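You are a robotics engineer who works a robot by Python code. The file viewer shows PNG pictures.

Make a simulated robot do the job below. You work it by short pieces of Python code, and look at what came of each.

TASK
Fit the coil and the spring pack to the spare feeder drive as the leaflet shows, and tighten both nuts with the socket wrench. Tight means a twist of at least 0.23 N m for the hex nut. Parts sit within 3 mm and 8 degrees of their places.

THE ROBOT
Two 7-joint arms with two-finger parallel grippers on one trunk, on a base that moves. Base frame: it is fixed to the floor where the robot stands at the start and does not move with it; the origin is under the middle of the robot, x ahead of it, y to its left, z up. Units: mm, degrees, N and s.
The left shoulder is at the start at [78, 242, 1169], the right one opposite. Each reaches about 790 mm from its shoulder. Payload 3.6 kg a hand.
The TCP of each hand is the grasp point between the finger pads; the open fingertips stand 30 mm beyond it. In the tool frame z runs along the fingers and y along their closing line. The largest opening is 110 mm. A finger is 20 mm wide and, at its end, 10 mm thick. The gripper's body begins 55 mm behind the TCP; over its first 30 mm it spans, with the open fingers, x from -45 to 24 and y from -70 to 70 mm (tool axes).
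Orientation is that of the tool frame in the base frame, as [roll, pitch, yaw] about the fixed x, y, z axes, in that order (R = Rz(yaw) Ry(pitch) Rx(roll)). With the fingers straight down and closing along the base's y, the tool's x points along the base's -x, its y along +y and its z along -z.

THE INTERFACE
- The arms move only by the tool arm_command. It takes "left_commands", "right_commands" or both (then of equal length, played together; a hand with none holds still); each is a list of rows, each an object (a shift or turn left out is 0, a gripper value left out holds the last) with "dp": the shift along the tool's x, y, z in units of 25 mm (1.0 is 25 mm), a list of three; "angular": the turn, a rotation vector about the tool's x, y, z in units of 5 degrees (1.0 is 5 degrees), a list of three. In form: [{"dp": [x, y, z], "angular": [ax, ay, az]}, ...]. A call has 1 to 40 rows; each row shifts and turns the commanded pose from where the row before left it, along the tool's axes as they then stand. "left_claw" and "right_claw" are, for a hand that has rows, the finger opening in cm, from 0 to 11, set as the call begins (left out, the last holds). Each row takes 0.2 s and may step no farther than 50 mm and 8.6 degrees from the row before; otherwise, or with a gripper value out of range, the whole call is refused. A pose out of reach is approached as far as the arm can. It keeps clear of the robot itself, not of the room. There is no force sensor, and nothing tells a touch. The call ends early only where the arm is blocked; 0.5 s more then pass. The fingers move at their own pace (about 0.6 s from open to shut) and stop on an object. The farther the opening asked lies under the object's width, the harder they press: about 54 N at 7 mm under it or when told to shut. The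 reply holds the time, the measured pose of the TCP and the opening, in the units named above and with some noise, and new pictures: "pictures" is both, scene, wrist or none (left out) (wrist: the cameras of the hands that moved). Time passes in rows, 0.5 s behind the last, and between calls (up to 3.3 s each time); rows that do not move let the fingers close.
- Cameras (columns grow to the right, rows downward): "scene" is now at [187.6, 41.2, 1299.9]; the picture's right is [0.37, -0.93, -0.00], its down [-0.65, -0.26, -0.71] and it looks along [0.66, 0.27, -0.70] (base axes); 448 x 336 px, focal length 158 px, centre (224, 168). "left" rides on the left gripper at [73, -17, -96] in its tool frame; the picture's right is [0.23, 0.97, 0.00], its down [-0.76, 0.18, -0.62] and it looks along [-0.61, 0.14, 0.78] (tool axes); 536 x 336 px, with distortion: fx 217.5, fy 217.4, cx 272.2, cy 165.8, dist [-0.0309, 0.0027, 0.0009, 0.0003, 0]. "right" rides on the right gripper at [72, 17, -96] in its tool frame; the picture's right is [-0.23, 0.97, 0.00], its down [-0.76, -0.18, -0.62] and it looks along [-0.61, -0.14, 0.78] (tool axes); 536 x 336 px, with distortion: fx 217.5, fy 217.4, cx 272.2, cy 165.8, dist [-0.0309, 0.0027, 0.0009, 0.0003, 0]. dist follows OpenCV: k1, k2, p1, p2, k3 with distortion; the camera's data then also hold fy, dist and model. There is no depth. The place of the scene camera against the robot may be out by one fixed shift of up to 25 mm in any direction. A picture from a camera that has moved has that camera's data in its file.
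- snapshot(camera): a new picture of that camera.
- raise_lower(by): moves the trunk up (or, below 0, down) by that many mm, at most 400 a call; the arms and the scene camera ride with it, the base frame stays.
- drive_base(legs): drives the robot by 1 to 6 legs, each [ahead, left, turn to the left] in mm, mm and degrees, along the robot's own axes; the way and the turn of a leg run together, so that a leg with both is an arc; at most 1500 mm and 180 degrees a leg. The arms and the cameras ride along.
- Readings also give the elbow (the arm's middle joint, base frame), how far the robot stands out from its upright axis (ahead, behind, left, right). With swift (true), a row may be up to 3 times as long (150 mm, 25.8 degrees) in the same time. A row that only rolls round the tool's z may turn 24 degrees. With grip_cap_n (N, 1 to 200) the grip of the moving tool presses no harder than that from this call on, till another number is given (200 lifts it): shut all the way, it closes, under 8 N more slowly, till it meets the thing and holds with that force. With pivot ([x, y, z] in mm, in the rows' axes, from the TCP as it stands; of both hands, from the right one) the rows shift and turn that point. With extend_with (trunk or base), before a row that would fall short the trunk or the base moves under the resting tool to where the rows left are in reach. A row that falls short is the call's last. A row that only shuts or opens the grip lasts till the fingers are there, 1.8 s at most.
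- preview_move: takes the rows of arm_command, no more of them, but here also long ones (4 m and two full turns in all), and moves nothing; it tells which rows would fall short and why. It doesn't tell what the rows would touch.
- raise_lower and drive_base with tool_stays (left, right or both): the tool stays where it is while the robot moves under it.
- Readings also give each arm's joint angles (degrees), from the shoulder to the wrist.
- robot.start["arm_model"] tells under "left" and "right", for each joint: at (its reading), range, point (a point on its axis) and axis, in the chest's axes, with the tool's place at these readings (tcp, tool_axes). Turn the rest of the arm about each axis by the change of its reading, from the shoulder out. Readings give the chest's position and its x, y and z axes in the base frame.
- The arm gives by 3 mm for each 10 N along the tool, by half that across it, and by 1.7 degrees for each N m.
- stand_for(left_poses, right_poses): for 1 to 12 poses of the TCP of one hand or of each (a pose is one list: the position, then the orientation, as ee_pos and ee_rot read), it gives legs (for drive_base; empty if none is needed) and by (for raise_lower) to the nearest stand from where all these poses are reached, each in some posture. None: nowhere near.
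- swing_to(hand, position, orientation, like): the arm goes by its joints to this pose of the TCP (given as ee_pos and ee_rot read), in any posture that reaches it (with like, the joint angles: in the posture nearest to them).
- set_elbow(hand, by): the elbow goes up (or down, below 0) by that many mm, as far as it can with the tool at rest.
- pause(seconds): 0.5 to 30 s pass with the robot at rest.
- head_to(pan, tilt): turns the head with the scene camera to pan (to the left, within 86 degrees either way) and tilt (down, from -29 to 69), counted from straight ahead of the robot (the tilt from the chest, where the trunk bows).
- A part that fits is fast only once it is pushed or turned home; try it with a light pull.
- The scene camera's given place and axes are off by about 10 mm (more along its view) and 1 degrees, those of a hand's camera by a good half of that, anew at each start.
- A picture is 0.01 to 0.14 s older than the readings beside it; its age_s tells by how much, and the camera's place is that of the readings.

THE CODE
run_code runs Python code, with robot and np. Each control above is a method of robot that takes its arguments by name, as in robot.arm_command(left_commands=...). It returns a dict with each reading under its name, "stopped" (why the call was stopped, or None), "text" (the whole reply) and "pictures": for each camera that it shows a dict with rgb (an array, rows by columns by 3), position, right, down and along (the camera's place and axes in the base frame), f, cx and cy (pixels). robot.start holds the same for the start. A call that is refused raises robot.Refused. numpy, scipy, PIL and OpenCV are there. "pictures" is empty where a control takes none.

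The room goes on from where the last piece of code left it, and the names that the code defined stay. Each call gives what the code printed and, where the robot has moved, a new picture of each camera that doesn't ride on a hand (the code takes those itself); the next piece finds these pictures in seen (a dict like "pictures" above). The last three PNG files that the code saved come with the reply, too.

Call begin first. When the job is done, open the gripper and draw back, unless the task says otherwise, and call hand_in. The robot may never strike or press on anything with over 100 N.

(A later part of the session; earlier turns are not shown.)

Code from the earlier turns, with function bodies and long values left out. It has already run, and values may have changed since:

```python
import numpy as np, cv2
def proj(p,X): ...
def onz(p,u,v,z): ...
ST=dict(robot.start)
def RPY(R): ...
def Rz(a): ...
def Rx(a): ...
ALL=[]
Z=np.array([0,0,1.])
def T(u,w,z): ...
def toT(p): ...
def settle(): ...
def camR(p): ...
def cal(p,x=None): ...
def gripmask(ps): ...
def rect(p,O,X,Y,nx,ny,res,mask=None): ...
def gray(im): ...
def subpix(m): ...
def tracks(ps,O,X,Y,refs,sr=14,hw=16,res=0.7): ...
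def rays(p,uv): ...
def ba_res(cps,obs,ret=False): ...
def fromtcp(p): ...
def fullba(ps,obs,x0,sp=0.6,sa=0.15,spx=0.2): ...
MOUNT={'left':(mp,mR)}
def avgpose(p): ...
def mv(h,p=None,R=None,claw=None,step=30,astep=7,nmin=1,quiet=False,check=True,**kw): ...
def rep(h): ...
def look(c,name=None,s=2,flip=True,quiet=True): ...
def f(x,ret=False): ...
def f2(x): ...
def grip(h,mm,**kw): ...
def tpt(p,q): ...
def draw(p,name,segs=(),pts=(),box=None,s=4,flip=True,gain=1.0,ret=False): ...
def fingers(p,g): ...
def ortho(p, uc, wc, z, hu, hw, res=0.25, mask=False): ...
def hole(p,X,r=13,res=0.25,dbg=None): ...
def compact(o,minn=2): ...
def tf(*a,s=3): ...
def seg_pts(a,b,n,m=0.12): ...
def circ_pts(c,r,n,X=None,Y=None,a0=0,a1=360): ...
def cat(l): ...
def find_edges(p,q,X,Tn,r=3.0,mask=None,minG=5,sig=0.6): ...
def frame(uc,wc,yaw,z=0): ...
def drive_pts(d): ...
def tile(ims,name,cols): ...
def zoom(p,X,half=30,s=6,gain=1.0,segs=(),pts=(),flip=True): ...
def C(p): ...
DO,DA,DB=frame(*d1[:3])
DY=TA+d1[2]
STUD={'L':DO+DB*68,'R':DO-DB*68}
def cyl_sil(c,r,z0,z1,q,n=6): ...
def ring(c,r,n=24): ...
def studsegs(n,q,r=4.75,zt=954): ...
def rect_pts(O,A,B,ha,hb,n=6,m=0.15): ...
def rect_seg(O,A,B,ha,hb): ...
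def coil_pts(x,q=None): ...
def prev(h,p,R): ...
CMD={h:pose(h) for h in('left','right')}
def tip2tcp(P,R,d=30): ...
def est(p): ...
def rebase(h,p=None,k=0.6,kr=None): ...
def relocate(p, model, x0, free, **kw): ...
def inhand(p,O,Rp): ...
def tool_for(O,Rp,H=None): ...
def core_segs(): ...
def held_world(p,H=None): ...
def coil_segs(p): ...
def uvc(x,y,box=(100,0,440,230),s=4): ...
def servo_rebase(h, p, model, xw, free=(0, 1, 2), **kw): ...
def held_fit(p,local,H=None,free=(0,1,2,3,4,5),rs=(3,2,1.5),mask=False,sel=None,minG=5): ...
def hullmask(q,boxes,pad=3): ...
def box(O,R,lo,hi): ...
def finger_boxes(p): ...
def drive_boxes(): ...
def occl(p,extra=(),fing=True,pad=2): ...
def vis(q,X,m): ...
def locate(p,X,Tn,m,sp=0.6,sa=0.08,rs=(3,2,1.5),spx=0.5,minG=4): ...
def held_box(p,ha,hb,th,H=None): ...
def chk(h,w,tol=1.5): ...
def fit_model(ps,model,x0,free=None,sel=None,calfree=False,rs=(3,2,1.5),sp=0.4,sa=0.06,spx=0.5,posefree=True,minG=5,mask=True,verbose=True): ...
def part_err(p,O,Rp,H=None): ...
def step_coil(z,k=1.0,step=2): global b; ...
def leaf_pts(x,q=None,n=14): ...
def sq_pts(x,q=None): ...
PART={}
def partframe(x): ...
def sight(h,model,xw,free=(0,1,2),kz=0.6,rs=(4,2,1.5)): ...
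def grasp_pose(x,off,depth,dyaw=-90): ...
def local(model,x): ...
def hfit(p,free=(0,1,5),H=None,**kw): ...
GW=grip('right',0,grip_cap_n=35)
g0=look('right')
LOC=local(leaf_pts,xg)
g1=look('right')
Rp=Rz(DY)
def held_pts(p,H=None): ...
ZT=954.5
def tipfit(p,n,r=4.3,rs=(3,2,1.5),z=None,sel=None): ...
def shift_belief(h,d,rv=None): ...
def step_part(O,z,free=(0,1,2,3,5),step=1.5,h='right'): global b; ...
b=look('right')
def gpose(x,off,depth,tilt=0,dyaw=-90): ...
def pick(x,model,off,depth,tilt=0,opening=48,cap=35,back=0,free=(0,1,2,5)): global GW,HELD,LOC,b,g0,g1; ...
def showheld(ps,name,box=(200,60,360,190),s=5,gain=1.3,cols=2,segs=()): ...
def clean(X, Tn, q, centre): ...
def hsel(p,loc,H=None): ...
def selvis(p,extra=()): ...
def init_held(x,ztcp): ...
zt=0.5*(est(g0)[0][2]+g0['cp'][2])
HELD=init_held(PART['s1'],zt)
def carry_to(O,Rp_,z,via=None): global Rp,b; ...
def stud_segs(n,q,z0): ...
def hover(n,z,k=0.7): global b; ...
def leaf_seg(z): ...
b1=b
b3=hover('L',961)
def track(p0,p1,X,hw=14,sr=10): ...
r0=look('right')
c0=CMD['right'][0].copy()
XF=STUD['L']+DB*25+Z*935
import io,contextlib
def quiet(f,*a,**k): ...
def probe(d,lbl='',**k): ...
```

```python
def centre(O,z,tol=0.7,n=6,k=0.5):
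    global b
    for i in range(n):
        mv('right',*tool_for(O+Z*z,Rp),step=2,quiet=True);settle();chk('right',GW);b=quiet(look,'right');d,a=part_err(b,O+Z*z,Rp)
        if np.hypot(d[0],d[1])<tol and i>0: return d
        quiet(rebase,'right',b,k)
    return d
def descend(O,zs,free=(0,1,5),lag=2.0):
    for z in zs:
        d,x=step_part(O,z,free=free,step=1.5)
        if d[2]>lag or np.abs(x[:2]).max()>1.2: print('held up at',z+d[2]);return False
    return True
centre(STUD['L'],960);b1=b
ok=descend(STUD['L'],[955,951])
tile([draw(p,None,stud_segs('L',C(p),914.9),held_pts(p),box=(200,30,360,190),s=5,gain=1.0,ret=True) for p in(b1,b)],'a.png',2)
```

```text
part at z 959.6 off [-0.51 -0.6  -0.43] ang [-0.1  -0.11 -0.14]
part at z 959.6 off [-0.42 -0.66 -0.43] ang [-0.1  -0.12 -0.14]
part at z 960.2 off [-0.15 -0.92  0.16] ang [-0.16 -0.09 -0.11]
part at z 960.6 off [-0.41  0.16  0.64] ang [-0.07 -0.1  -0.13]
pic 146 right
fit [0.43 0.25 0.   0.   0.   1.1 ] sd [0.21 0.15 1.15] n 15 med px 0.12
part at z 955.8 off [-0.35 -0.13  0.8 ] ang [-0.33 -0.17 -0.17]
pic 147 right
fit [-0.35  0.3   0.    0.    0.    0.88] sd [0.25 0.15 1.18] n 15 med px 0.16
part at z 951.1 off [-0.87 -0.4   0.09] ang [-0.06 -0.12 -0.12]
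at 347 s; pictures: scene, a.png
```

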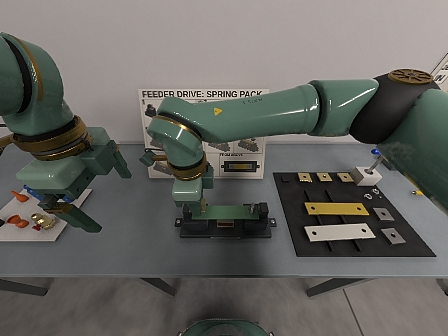

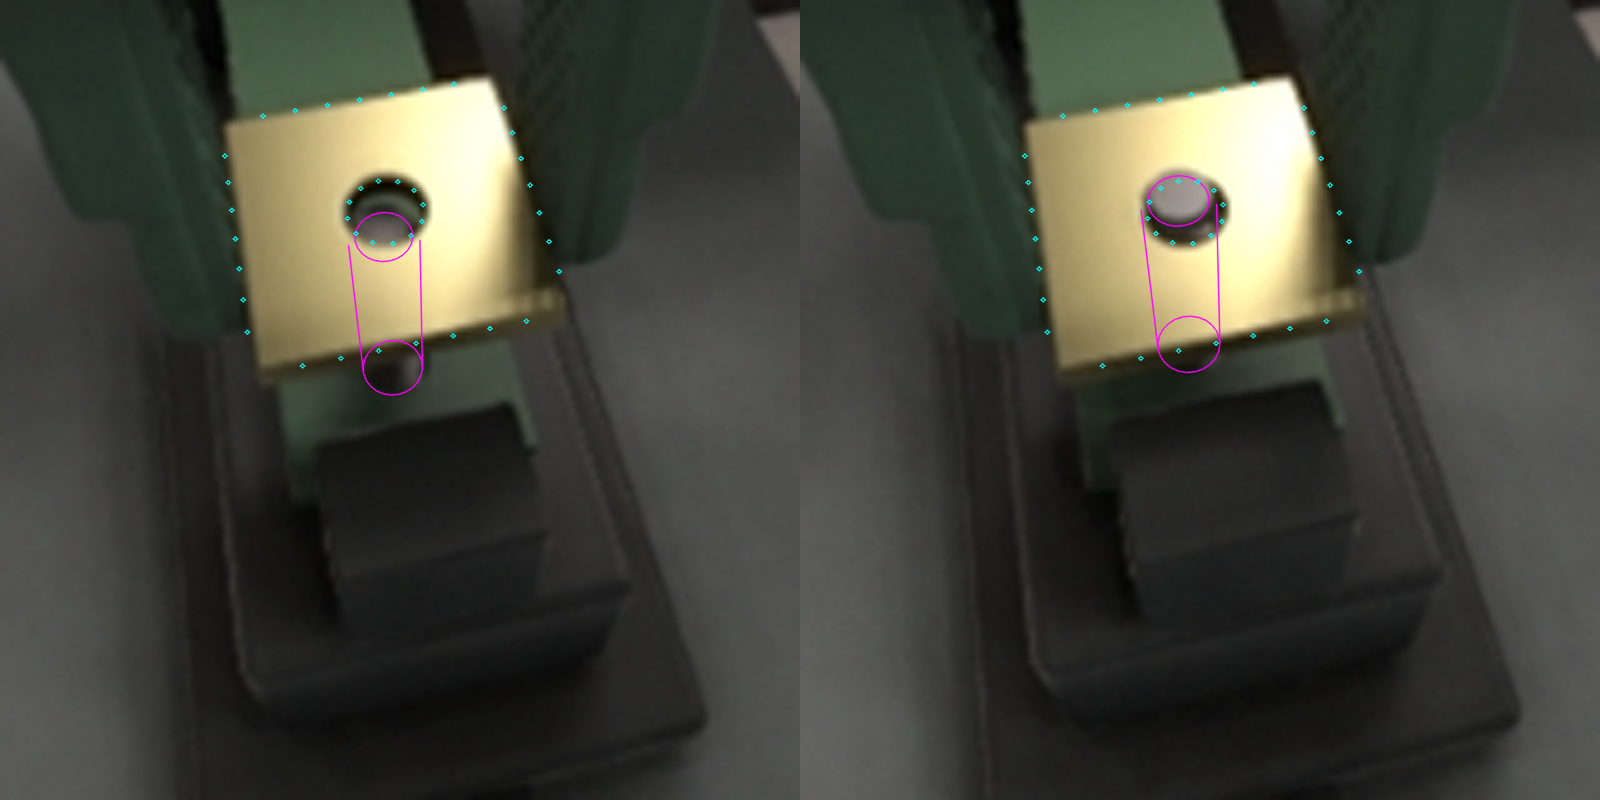

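```python
def release(open_to=48,up=60):
    global b
    grip('right',open_to);R=CMD['right'][1]
    mv('right',CMD['right'][0]+Z*up,step=6,quiet=True);settle();b=look('right')
ok=descend(STUD['L'],[937,926,921])
b1=b
if ok: release()
tile([draw(p,None,(),(),box=(180,0,380,200),s=4,gain=1.1,ret=True) for p in(b1,b)],'a.png',2)
```

```text
pic 148 right
fit [0.26 0.22 0.   0.   0.   0.77] sd [0.22 0.14 1.09] n 15 med px 0.08
part at z 938.0 off [ 1.44 -0.14  0.98] ang [-0.13 -0.14 -0.1 ]
pic 149 right
fit [-0.35  0.29  0.    0.    0.    0.47] sd [0.25 0.15 1.15] n 15 med px 0.13
part at z 926.4 off [ 1.26 -0.24  0.44] ang [-0.11 -0.16 -0.08]
pic 150 right
fit [0.27 0.27 0.   0.   0.   0.28] sd [0.22 0.17 1.14] n 12 med px 0.14
part at z 922.3 off [0.26 0.16 1.31] ang [-0.31 -0.18 -0.14]
right grip 47.8
pic 151 right
at 358 s; pictures: scene, a.png
```

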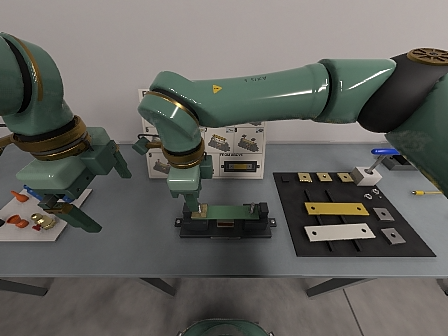

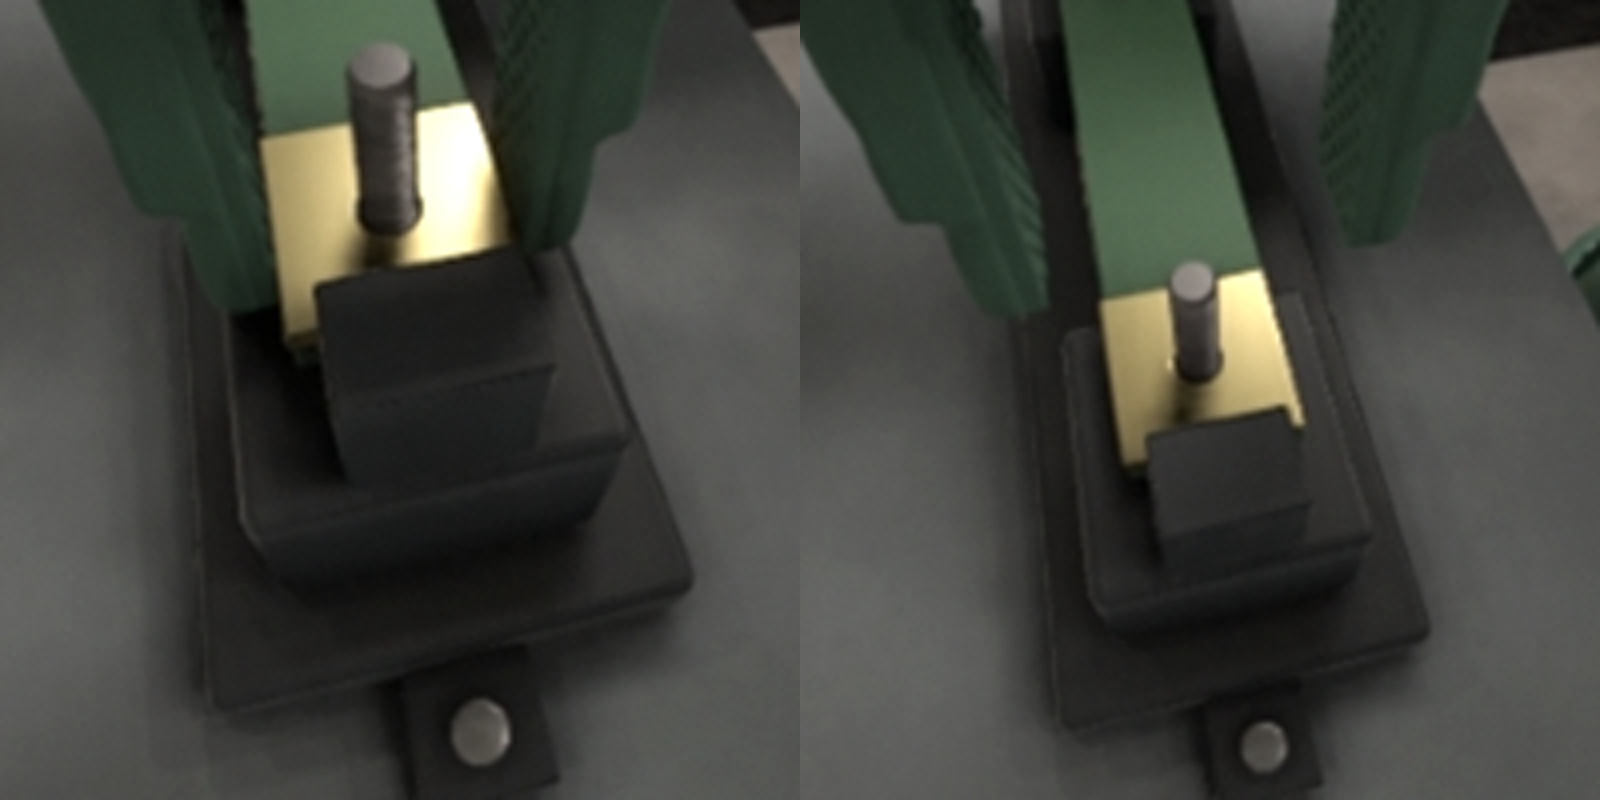

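```python
def pick(x,model,off,depth,tilt=0,opening=48,cap=35,zfree=False):
    global GW,LOC,HELD,b,g0,g1
    p,R=gpose(x,off,depth,tilt);up=-R[:,2]/abs(R[2,2])
    mv('right',p+up*65,R,claw=opening,quiet=True);sight('right',model,x)
    mv('right',p+up*14,R,step=8,quiet=True);b,xx=sight('right',model,x,kz=0.5)
    if abs(xx[2]-x[2])>2: raise RuntimeError('part turned')
    mv('right',p+up*1,R,step=3,quiet=True);b,xx=sight('right',model,x,kz=0.5)
    mv('right',p,R,quiet=True)
    GW=grip('right',0,grip_cap_n=cap);settle();rep('right');g0=look('right')
    LOC=local(model,x);HELD=init_held(x,0.6*est(g0)[0][2]+0.4*g0['cp'][2])
    if zfree: HELD,_=hfit(g0,(0,1,2,5))
    print('held',HELD[0],RPY(HELD[1]))
    mv('right',p+up*8,step=2,quiet=True);settle();chk('right',GW);g1=look('right');_,xh=hfit(g1,(0,1,5))
    if np.abs(xh[:2]).max()>0.8: raise RuntimeError('slip')
mv('right',T(640,60,1015),step=25,quiet=True);mv('right',T(720,-80,1000),step=25,quiet=True)
pick(PART['s2'],sq_pts,0,6)
carry_to(STUD['R'],Rz(DY),980,via=[T(690,-30,1005)])
centre(STUD['R'],960)
showheld([g0,g1,b],'a.png',box=(200,30,360,190),s=4,gain=1.1,cols=3,segs=stud_segs('R',C(b),914.9))
```

```text
pic 152 right
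fit [734.5  -85.73  -4.88 871.86  19.46  19.3    5.05] sd [0.12 0.15 0.73] n 33 med px 0.2
  hand off [ 2.22 -0.58  0.39] rot [0.26 0.15 0.41] dyaw 0.01
pic 153 right
fit [735.78 -86.05  -5.06 871.86  19.46  19.3    5.05] sd [0.11 0.14 0.67] n 33 med px 0.3
  hand off [-0.67  1.37 -0.01] rot [-0.19  0.22 -0.1 ] dyaw -0.17
pic 154 right
fit [735.91 -85.48  -5.17 871.86  19.46  19.3    5.05] sd [0.11 0.14 0.62] n 33 med px 0.33
  hand off [ 0.52 -0.2   0.51] rot [-0.16  0.16 -0.12] dyaw -0.28
right grip 37.3
right T [735.7  -84.42 896.3 ] err [0.05 1.   0.44] ang [ 0.27 -0.32 -0.01] grip 37.3 J [  99   44 -105   84 -114   88  -71]
pic 155 right
fit [-0.51 -0.77  0.    0.    0.    0.26] sd [0.23 0.15 1.09] n 19 med px 0.39
held [-1.05 -0.38 24.27] [179.67  -0.33  89.7 ]
pic 156 right
fit [ 0.19 -0.02  0.    0.    0.   -0.08] sd [0.23 0.15 1.1 ] n 19 med px 0.39
pic 157 right
rebase right [-0.09  0.52  1.19] [ 0.11  0.01 -0.02]
fit [-0.3  -0.01  0.    0.    0.    0.31] sd [0.21 0.15 1.09] n 18 med px 0.15
part at z 958.9 off [-0.98  0.   -1.11] ang [ 0.18 -0.01  0.03]
part at z 959.4 off [-0.24  0.41 -0.61] ang [ 0.18 -0.06  0.03]
at 387 s; pictures: scene, a.png
```

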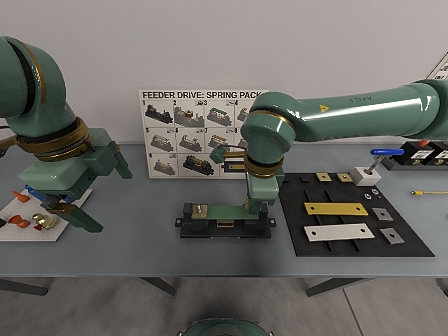

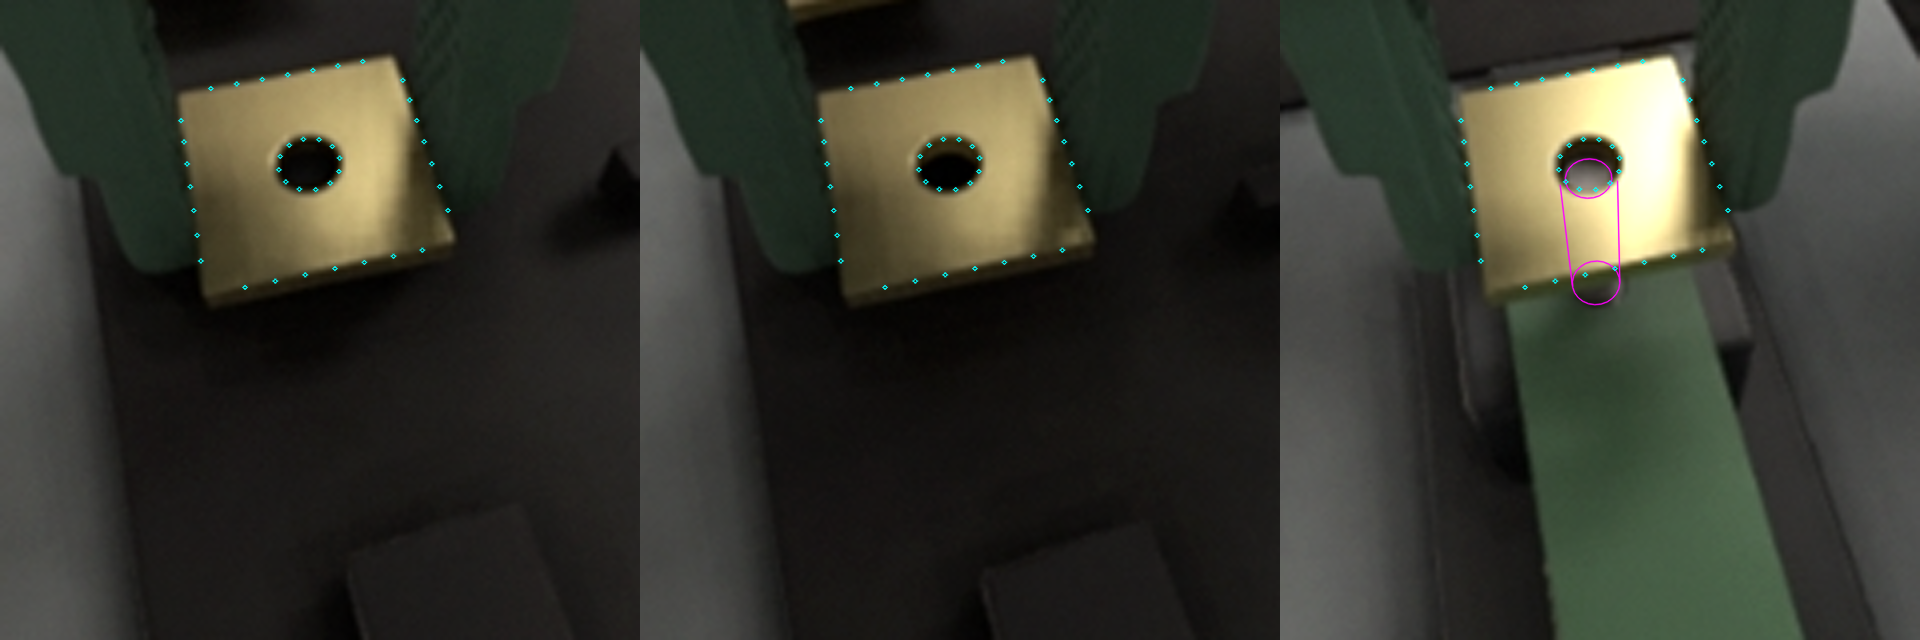

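```python
ok=descend(STUD['R'],[955,951,937,926,921])
b1=b
if ok: release()
tile([draw(p,None,(),(),box=(180,0,380,200),s=4,gain=1.1,ret=True) for p in(b1,b)],'a.png',2)
```

```text
pic 160 right
fit [-0.36 -0.    0.    0.    0.    0.34] sd [0.21 0.15 1.1 ] n 16 med px 0.13
part at z 955.5 off [-1.28 -0.37  0.53] ang [-0.1   0.04 -0.  ]
pic 161 right
fit [-0.28  0.1   0.    0.    0.    0.35] sd [0.23 0.15 1.1 ] n 18 med px 0.17
part at z 951.8 off [-1.12 -0.64  0.84] ang [ 0.09 -0.01  0.07]
pic 162 right
fit [-0.35 -0.01  0.    0.    0.    0.16] sd [0.22 0.15 1.13] n 15 med px 0.19
part at z 937.9 off [-0.64 -0.61  0.92] ang [-0.05  0.01 -0.02]
pic 163 right
fit [ 0.59  0.34  0.    0.    0.   -0.56] sd [0.23 0.17 1.31] n 14 med px 0.26
part at z 929.0 off [-0.08 -0.42  3.  ] ang [-0.17 -0.01 -0.06]
held up at 928.9951966103583
at 394 s; pictures: scene, a.png
```

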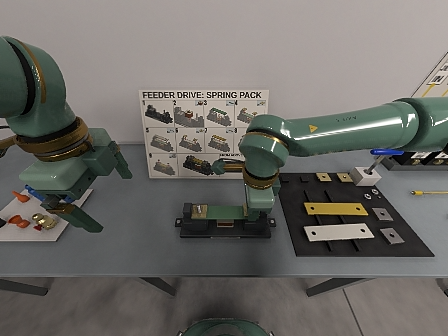

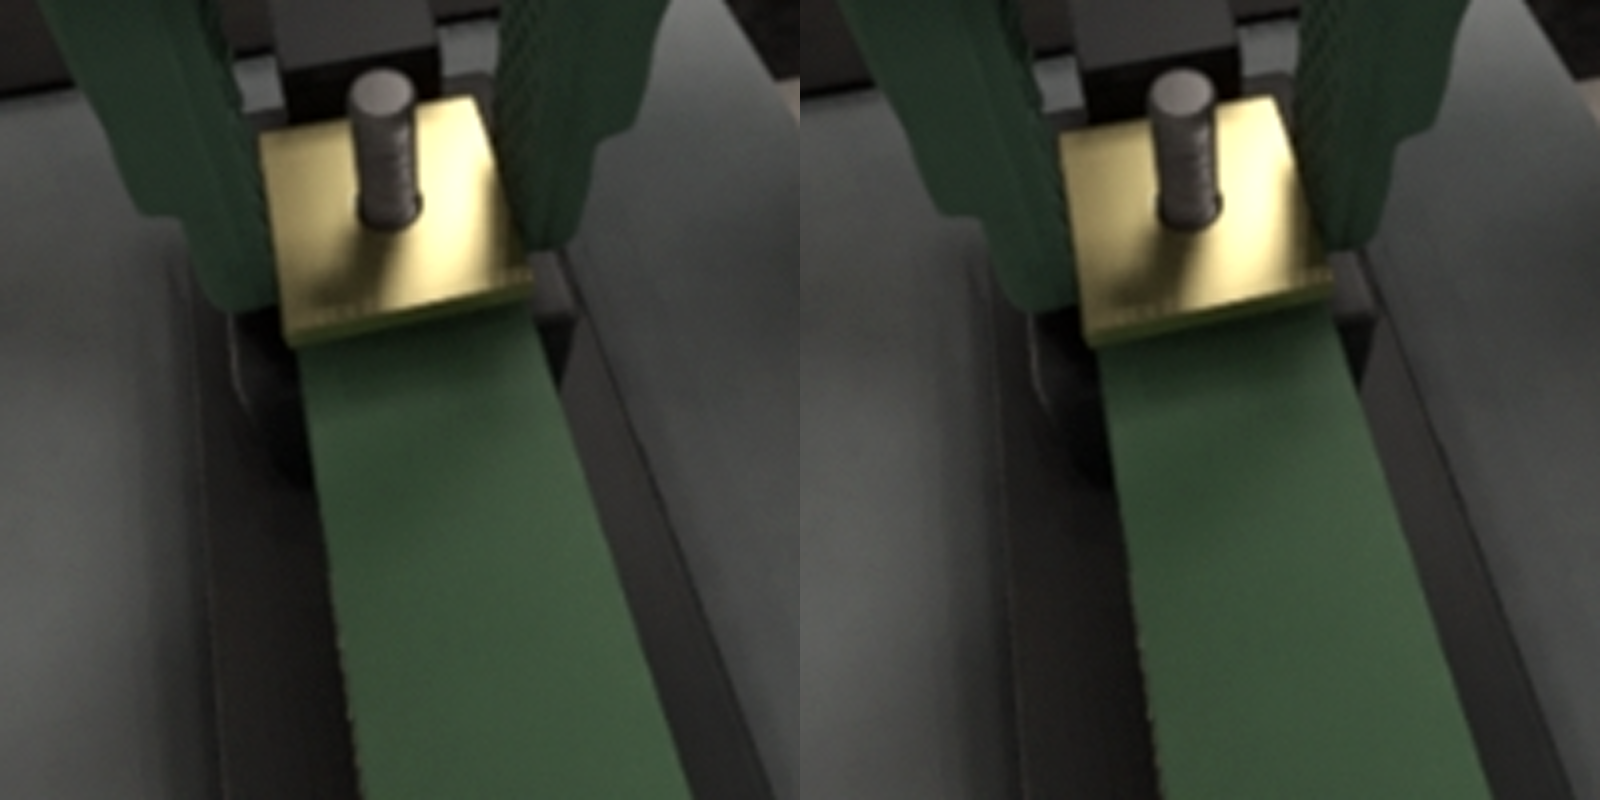

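```python
shift_belief('right',(-0.7,-0.3,0))
ok=descend(STUD['R'],[925.5,921],lag=2.6)
b1=b
if ok: release()
tile([draw(p,None,(),(),box=(180,0,380,200),s=4,gain=1.1,ret=True) for p in(b1,b)],'a.png',2)
```

```text
pic 164 right
fit [ 0.56  0.39  0.    0.    0.   -0.36] sd [0.22 0.17 1.29] n 13 med px 0.18
part at z 928.5 off [ 0.13 -0.42  3.02] ang [-0.23  0.01 -0.06]
held up at 928.5150145831707
at 395 s; pictures: scene, a.png
```

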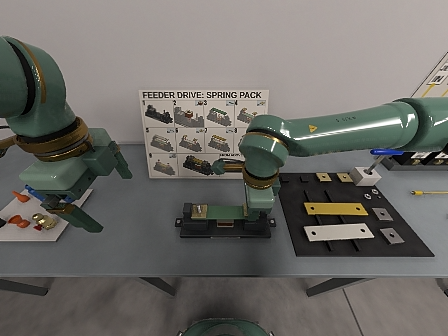

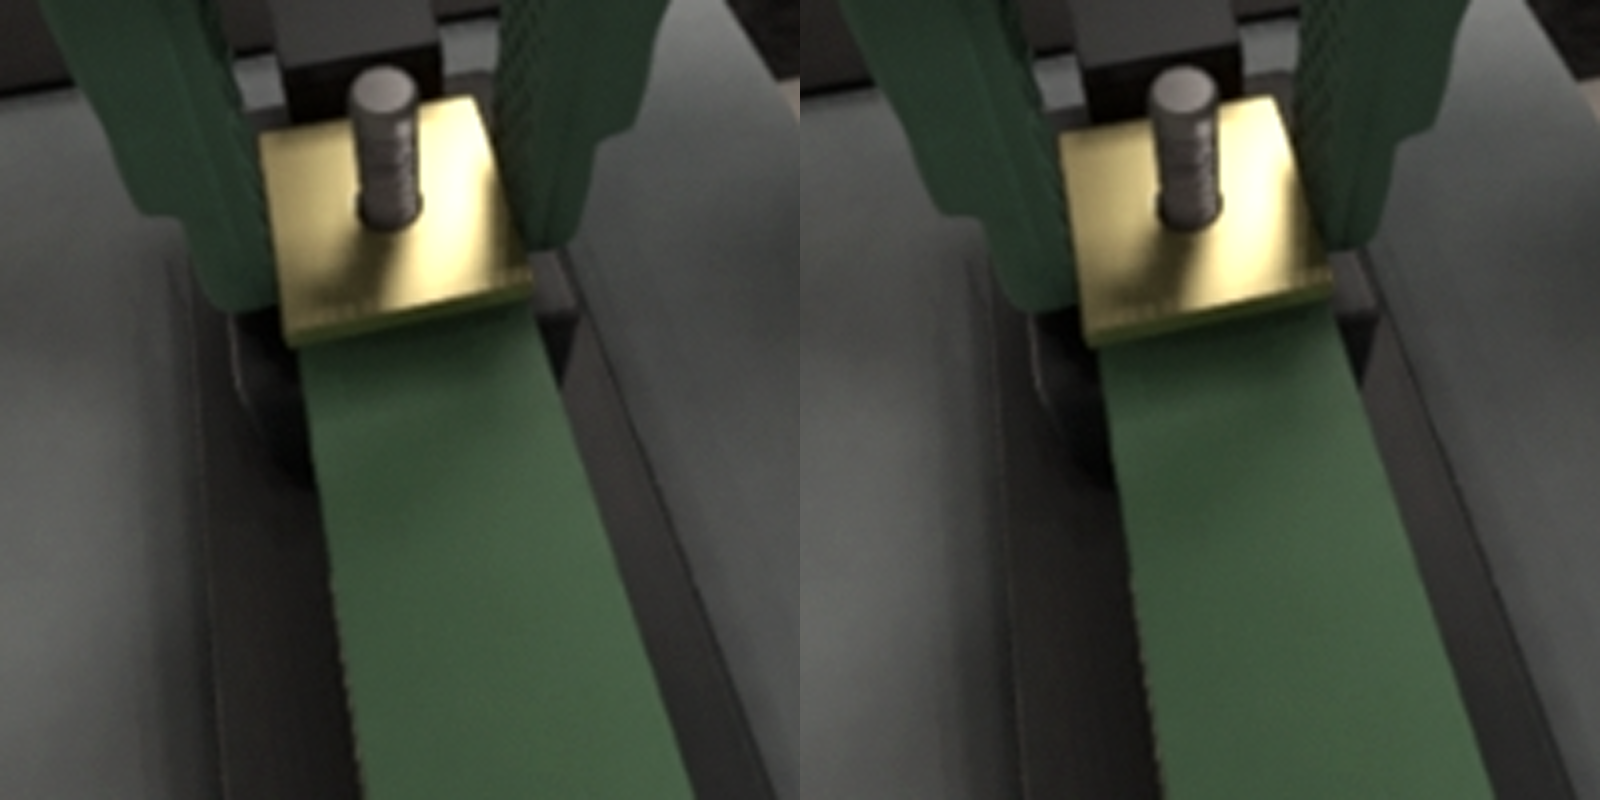

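```python
for z in (923.5,921.5,920):
    d,x=step_part(STUD['R'],z,free=(0,1,5)); print(ST['right_joint angles'],toT(ST['chest position']))
    if d[2]>4.2 or z+d[2]<922: break
tile([draw(p,None,stud_segs('R',C(p),914.9),(),box=(180,0,380,200),s=4,gain=1.1,ret=True) for p in(b1,b)],'a.png',2)
```

```text
pic 165 right
fit [0.49 0.97 0.   0.   0.   5.69] sd [0.21 0.18 1.46] n 13 med px 0.26
part at z 924.8 off [ 0.32 -0.42  1.25] ang [-0.25  0.08 -0.07]
[102.5, 26.0, -99.6, 117.6, -121.1, 97.6, -27.9] [ 241.    198.92 1174.4 ]
pic 166 right
fit [0.5  0.66 0.   0.   0.   3.13] sd [0.22 0.24 1.97] n 9 med px 0.2
part at z 922.7 off [ 0.29 -0.91  1.19] ang [-0.24  0.09 -0.07]
[102.2, 25.9, -99.8, 117.5, -121.4, 97.4, -27.8] [ 241.    198.92 1174.4 ]
pic 167 right
fit [0.51 0.76 0.   0.   0.   3.2 ] sd [0.21 0.23 2.23] n 9 med px 0.16
part at z 921.5 off [-0.5  -0.14  1.46] ang [-0.25  0.12 -0.06]
[102.2, 25.9, -99.8, 117.4, -121.4, 97.3, -27.8] [ 241.    198.92 1174.5 ]
at 399 s; pictures: scene, a.png
```

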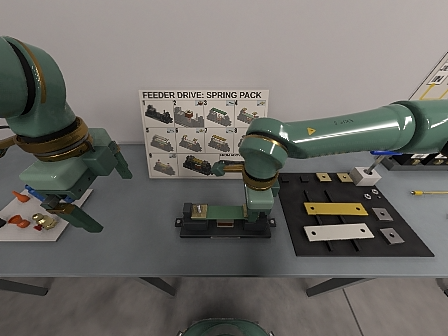

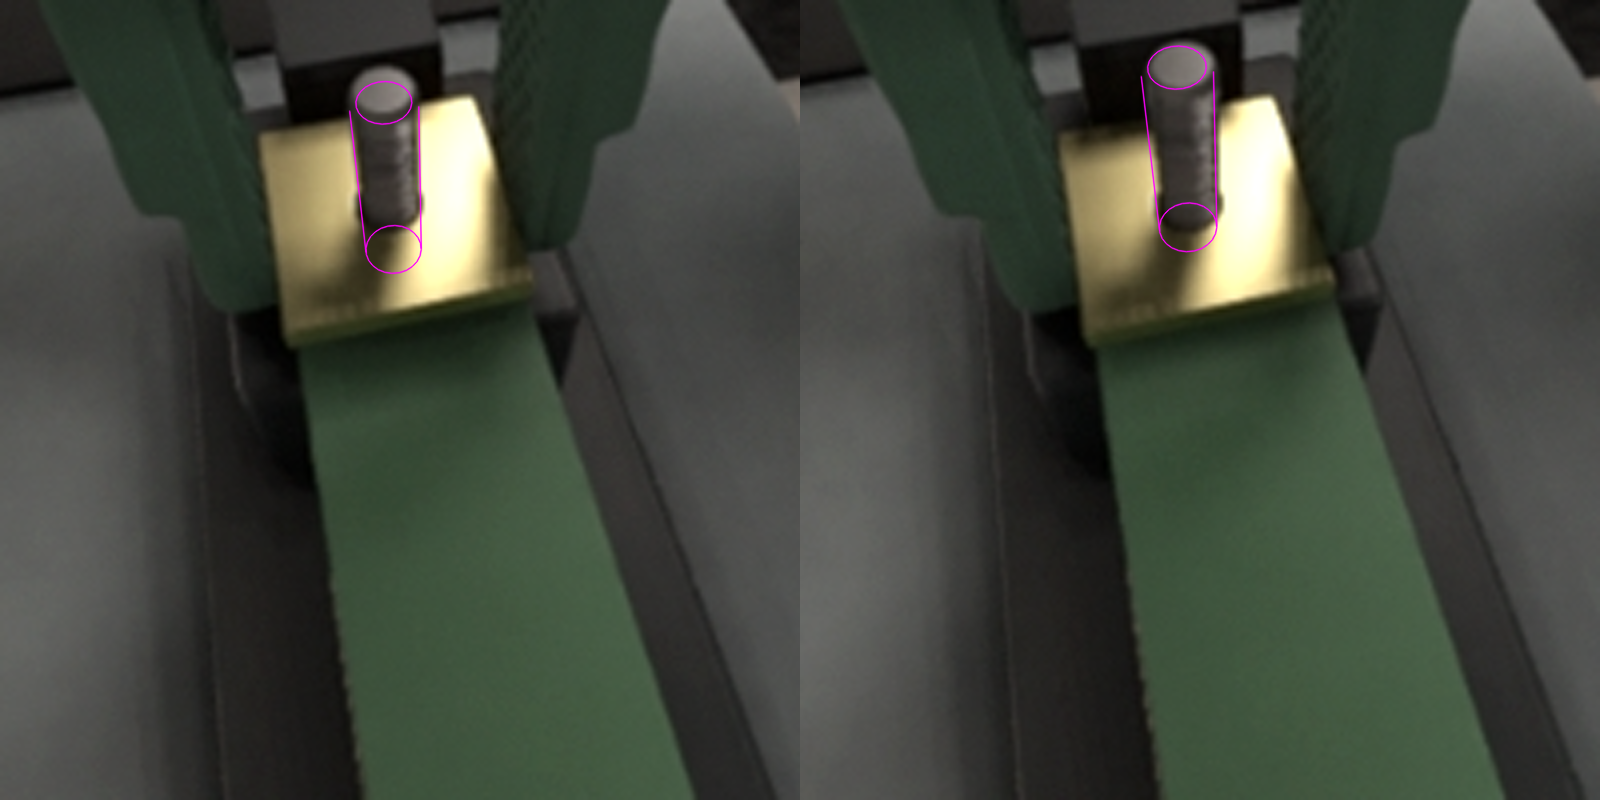

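```python
release();b0=b
mv('right',T(560,0,1010),step=25,quiet=True)
pick(PART['w'],leaf_pts,10,6.5,zfree=True)
tile([draw(b0,None,(),(),box=(160,0,400,240),s=3,gain=1.1,ret=True),draw(g1,None,(),held_pts(g1),box=(160,0,400,240),s=3,gain=1.1,ret=True)],'a.png',2)
hfit(g1,(0,1,2,3,5))
```

```text
right grip 47.3
pic 168 right
pic 169 right
fit [ 538.87 -106.83    2.7   871.23   19.39   87.49   68.24    5.06] sd [0.08 0.13 0.08] n 59 med px 0.1
  hand off [-0.79 -0.98  1.42] rot [-0.08 -0.09 -0.17] dyaw -0.09
pic 170 right
fit [ 539.53 -108.07    2.75  871.23   19.39   87.49   68.24    5.06] sd [0.07 0.1  0.07] n 60 med px 0.19
  hand off [-0.58  1.09  0.32] rot [-0.06 -0.13 -0.13] dyaw -0.04
pic 171 right
fit [ 539.93 -106.82    2.69  871.23   19.39   87.49   68.24    5.06] sd [0.07 0.09 0.07] n 52 med px 0.22
  hand off [ 1.    0.16 -0.05] rot [-0.07 -0.15 -0.14] dyaw -0.10
right grip 37.0
right T [539.6  -97.15 894.1 ] err [ 1.14 -0.09 -0.63] ang [-0.1  -0.   -0.19] grip 37.0 J [ 100   71 -111  132 -130   90  -57]
pic 172 right
fit [ 0.96 -0.59  0.    0.    0.   -0.06] sd [0.08 0.09 0.08] n 41 med px 0.24
fit [ 0.19  0.09  1.72  0.    0.   -0.03] sd [0.08 0.12 0.23 0.07] n 47 med px 0.22
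held [-9.93  0.04 21.68] [-179.94    0.03   90.  ]
pic 173 right
fit [ 0.02 -0.03  0.    0.    0.   -0.02] sd [0.07 0.1  0.07] n 47 med px 0.19
fit [-0.1  -0.02 -0.7  -0.79  0.    0.08] sd [0.08 0.11 0.28 0.22 0.07] n 47 med px 0.14
at 416 s; pictures: scene, a.png
```

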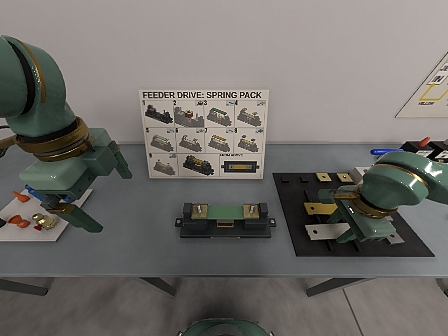

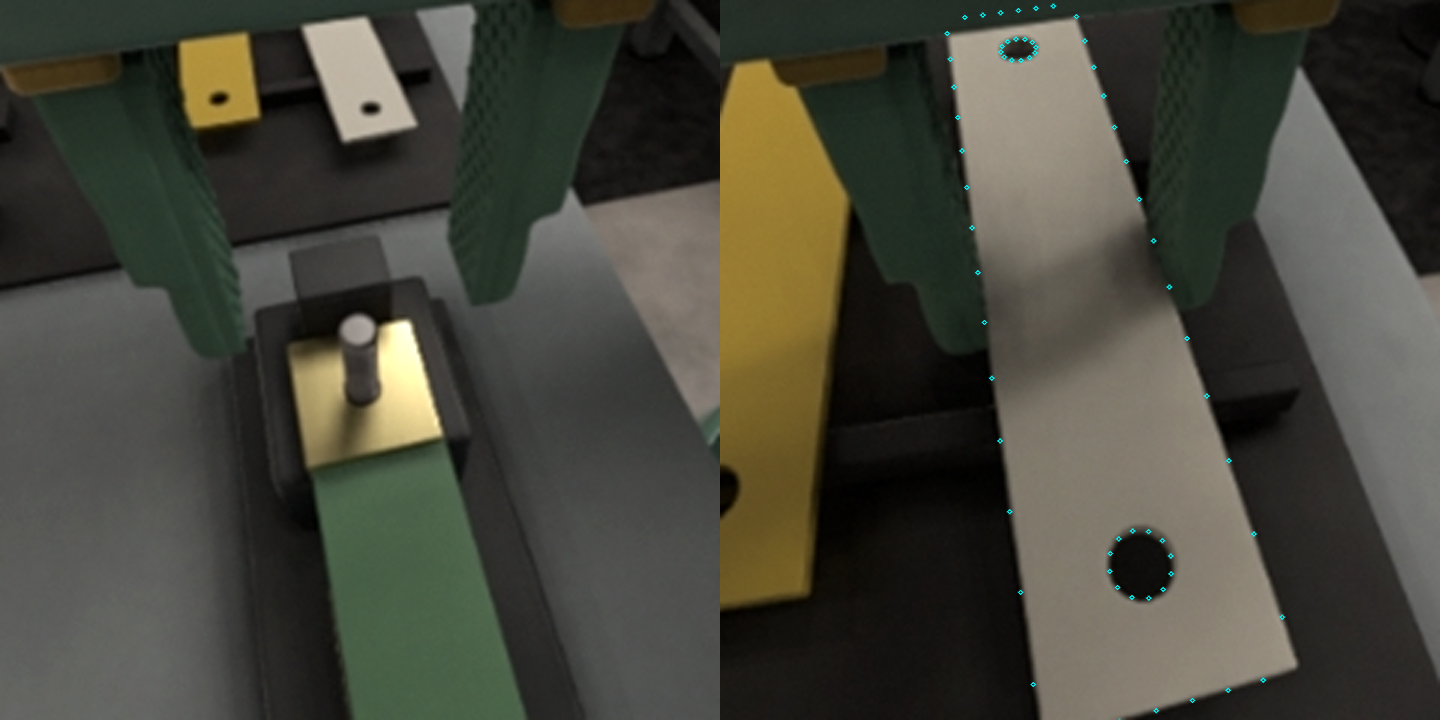

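```python
HELD,_=hfit(g1,(0,1,2,3,5));print(HELD[0],RPY(HELD[1]))
carry_to(DO,Rz(DY),978,via=[T(560,-40,1003)])
hfit(b,(0,1,2,3,5))
centre(DO,965);centre(DO,960)
x=tipfit(b,'L',rs=(2,1.5));O,R=held_world(b)
tile([zoom(b,STUD['L']+Z*ZT,18,20,1.3),zoom(b,STUD['L']+Z*ZT,18,20,1.3,segs=[ring(STUD['L']+Z*ZT,3.9),ring(O+R[:,1]*68.3,5.5)])],'a.png',2)
```

```text
fit [-0.1  -0.02 -0.7  -0.79  0.    0.08] sd [0.08 0.11 0.28 0.22 0.07] n 47 med px 0.14
[-9.95 -0.06 22.38] [179.28   0.03  89.92]
pic 174 right
rebase right [ 0.76 -0.75 -1.08] [0.1  0.2  0.12]
fit [-0.01 -0.04  0.    0.    0.    0.  ] sd [0.08 0.1  0.07] n 42 med px 0.2
fit [-0.03 -0.06 -0.25 -0.15  0.    0.01] sd [0.08 0.11 0.29 0.24 0.08] n 42 med px 0.18
part at z 965.4 off [0.11 0.19 0.36] ang [-0.37 -0.22  0.13]
part at z 963.8 off [-0.26 -0.56 -1.15] ang [ 0.17 -0.27  0.16]
part at z 959.9 off [-1.44 -0.43 -0.13] ang [ 0.15 -0.23  0.21]
part at z 961.0 off [-1.09 -0.08  1.01] ang [ 0.21 -0.18  0.16]
part at z 958.7 off [ 0.61  0.35 -1.27] ang [-0.17  0.16 -0.19]
part at z 960.3 off [0.81 0.31 0.3 ] ang [-0.21  0.18 -0.18]
part at z 961.4 off [-0.82 -1.09  1.39] ang [-0.21  0.15 -0.16]
part at z 959.7 off [-0.14  1.13 -0.32] ang [-0.2   0.17 -0.11]
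fit [577.02 266.49   4.66] sd [0.09 0.14 0.07] n 18 med px 0.2
  tip seen off the model [0.62 0.53]
at 437 s; pictures: scene, a.png
```

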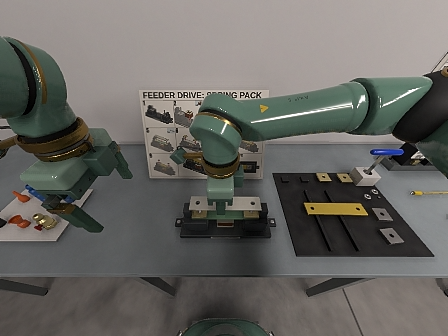

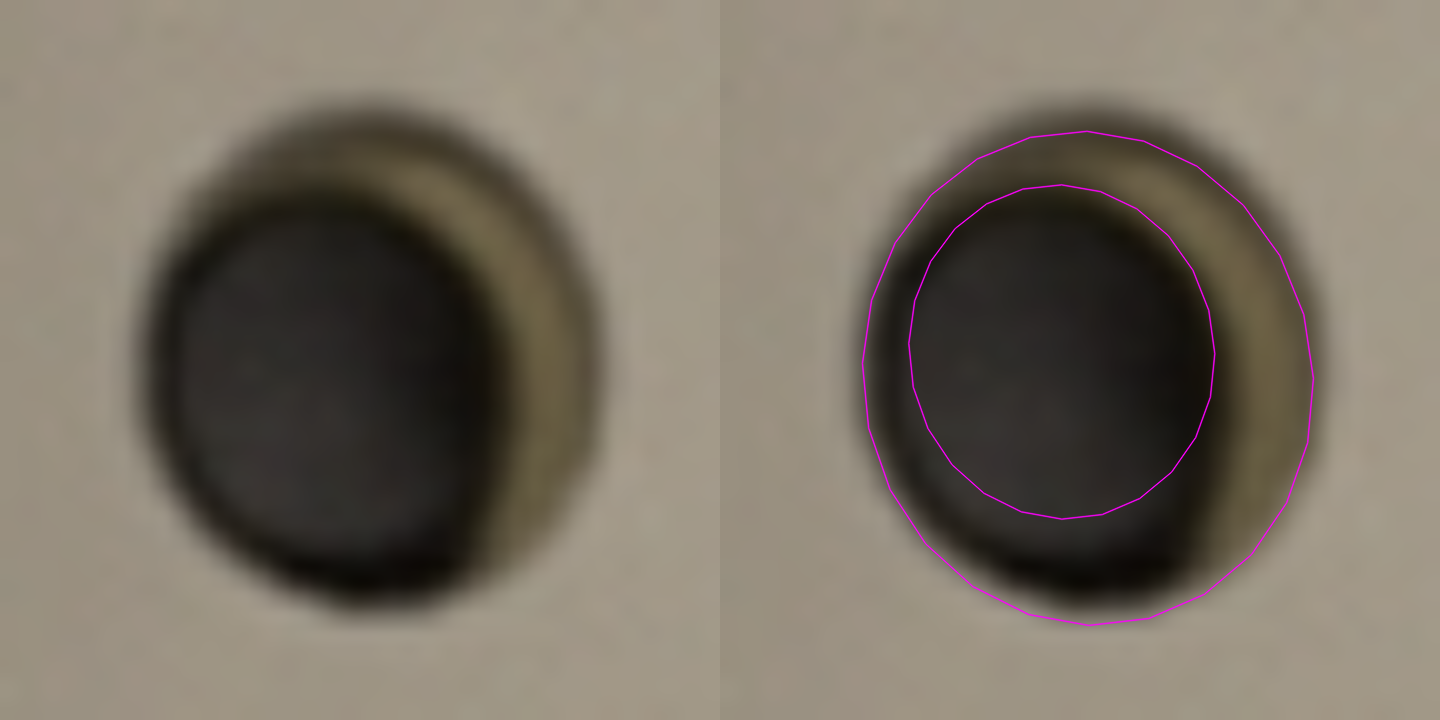

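```python
shift_belief('right',(-0.5,-0.4,0))
def descend_leaf(zs,lag=2.6):
    for z in zs:
        d,x=step_part(DO,z,step=1.5)
        if d[2]>lag or abs(x[3])>2 or abs(x[2])>2.5: print('held up at',z+d[2]);return False
    return True
ok=descend_leaf([955,950.5]);b1=b
draw(b,'b.png',[ring(STUD[n]+Z*ZT,4) for n in'LR'],held_pts(b),box=(130,0,420,240),s=4,gain=1.2)
```

```text
pic 183 right
fit [-0.03 -0.01 -0.24 -0.08  0.    0.04] sd [0.09 0.1  0.3  0.26 0.08] n 43 med px 0.23
part at z 955.6 off [0.83 1.11 0.6 ] ang [ 0.35 -0.27 -0.2 ]
pic 184 right
fit [-0.01 -0.16 -0.31  0.12  0.    0.02] sd [0.09 0.1  0.31 0.29 0.09] n 36 med px 0.16
part at z 950.6 off [ 1.17 -0.93  0.14] ang [ 0.28 -0.22 -0.11]
at 440 s; pictures: scene, b.png
```

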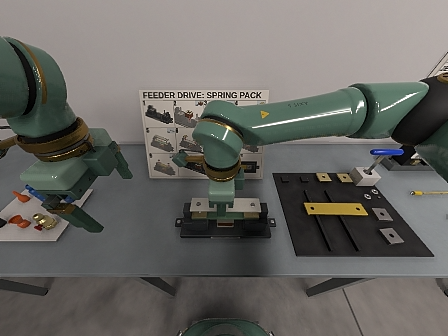

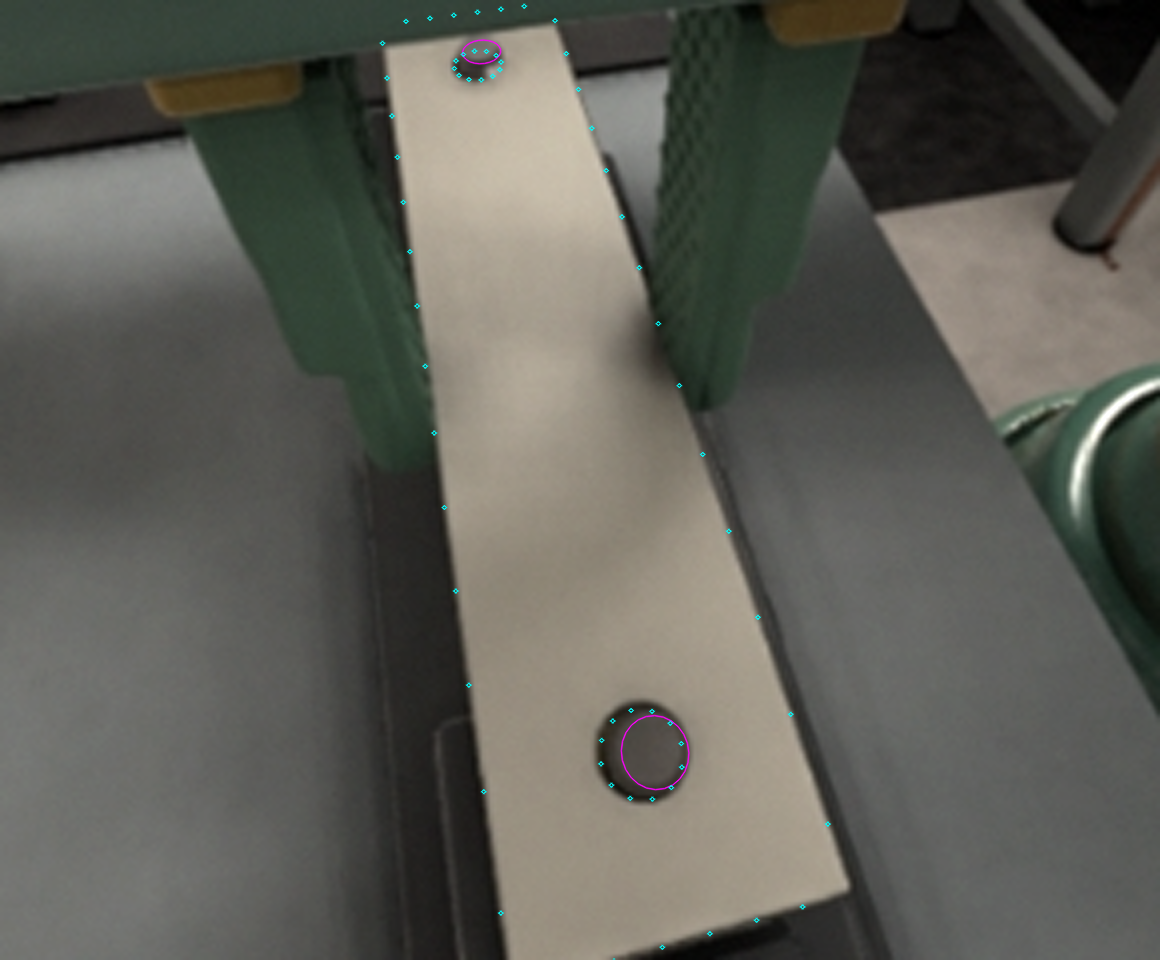

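```python
ok=descend_leaf([938,927,923,921,919],lag=2.2);b1=b
draw(b,'b.png',[ring(STUD[n]+Z*ZT,4) for n in'LR'],held_pts(b),box=(130,0,420,240),s=4,gain=1.2)
```

```text
pic 185 right
fit [-0.05 -0.06 -0.41  0.17  0.   -0.01] sd [0.08 0.11 0.3  0.28 0.08] n 35 med px 0.13
part at z 938.9 off [0.25 0.56 0.91] ang [ 0.3  -0.28 -0.14]
pic 186 right
fit [-0.    0.36 -0.05  0.28  0.   -0.03] sd [0.08 0.15 0.32 0.26 0.08] n 37 med px 0.15
part at z 926.7 off [ 0.04  0.35 -0.26] ang [ 0.18 -0.2  -0.09]
pic 187 right
fit [ 0.09  0.33  0.18 -0.06  0.    0.05] sd [0.09 0.15 0.32 0.26 0.08] n 36 med px 0.16
part at z 924.7 off [ 0.56 -0.35  1.7 ] ang [-0.49 -0.24 -0.09]
pic 188 right
fit [ 0.03  0.36  0.   -0.06  0.   -0.03] sd [0.09 0.16 0.33 0.27 0.08] n 36 med px 0.15
part at z 923.5 off [ 0.47 -0.2   2.53] ang [-0.33 -0.28 -0.07]
held up at 923.5315602724189
at 447 s; pictures: scene, b.png
```

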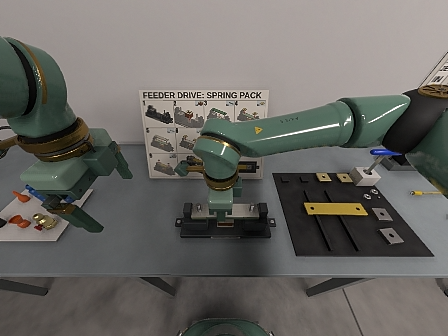

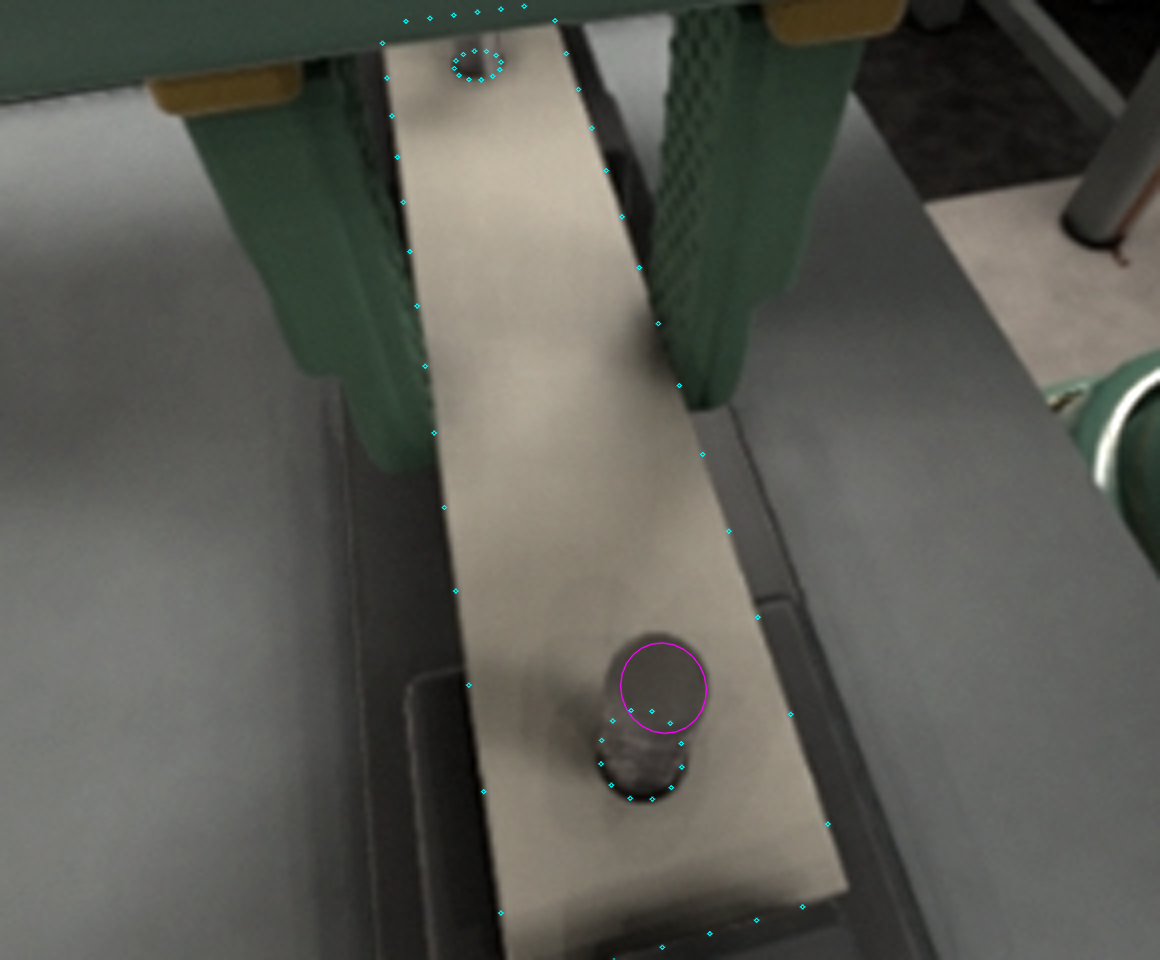

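```python
mv('right',*tool_for(DO+Z*923,Rp),step=2,quiet=True)
release(50,70)
mv('right',T(640,20,1015),step=25,quiet=True);mv('right',T(720,-140,1010),step=25,quiet=True,claw=48)
def campose(h,cam,target,v=70,u=272,roll=0):
    # tool pose that puts the camera at cam, with target at picture place (u,v), picture rows level
    mp,mR=MOUNT[h];d=np.array(target)-cam;d/=np.linalg.norm(d)
    r=np.cross(Z,d);r/=np.linalg.norm(r);Rw=np.c_[r,np.cross(d,r),d]@Rz(roll)
    dc=np.array([(u-272.2)/217.5,(v-165.8)/217.5,1]);dc/=np.linalg.norm(dc);rc=np.cross([0,1,0],dc);rc/=np.linalg.norm(rc)
    Rcam=Rw@np.c_[rc,np.cross(dc,rc),dc].T;R=Rcam@mR.T
    return np.array(cam)-R@mp,R
def hand_pts(p,R,g=55):
    pts=[[x,y,30] for x in(-10,10) for y in(-g-10,g+10)]+[[x,y,z] for x in(-45,24) for y in(-70,70) for z in(-55,-130)]+[[100,y,z] for y in(-45,45) for z in(-70,-130)]+[[0,0,-190]]
    return toT(p+np.array(pts)@R.T)
p,R=campose('left',T(440,215,975),T(576,198,925),v=25,roll=-13)
print(toT(p),RPY(R));print(hand_pts(p,R));prev('left',p,R)
```

```text
right grip 50.0
pic 189 right
[558.61 215.21 999.04] [-179.11   64.45 -174.89]
[[ 580.28  146.34  995.56]
 [ 599.03  274.98  994.69]
 [ 571.73  147.47  977.52]
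 [ 590.48  276.1   976.65]
 [ 518.67  150.73 1063.83]
 [ 451.74  160.71 1096.17]
 [ 538.86  289.26 1062.89]
 [ 471.93  299.24 1095.23]
 [ 489.17  154.61 1001.57]
 [ 422.24  164.58 1033.91]
 [ 509.36  293.14 1000.63]
 [ 442.43  303.12 1032.97]
 [ 446.89  185.62  939.3 ]
 [ 393.35  193.6   965.18]
 [ 459.87  274.67  938.7 ]
 [ 406.33  282.65  964.57]
 [ 389.05  240.48 1080.97]]
left hand would fall short: row 3, 4, 5, 6, 7, 8, 9 (row 3: joint 4 at its end (1 is at the shoulder); short by 9.0 mm and 5.0 degrees; the last pose is in reach with the trunk moved by 150.0 mm; with extend_with the robot looks for a place from which the rows are in reach)
at 457 s; pictures: scene
```

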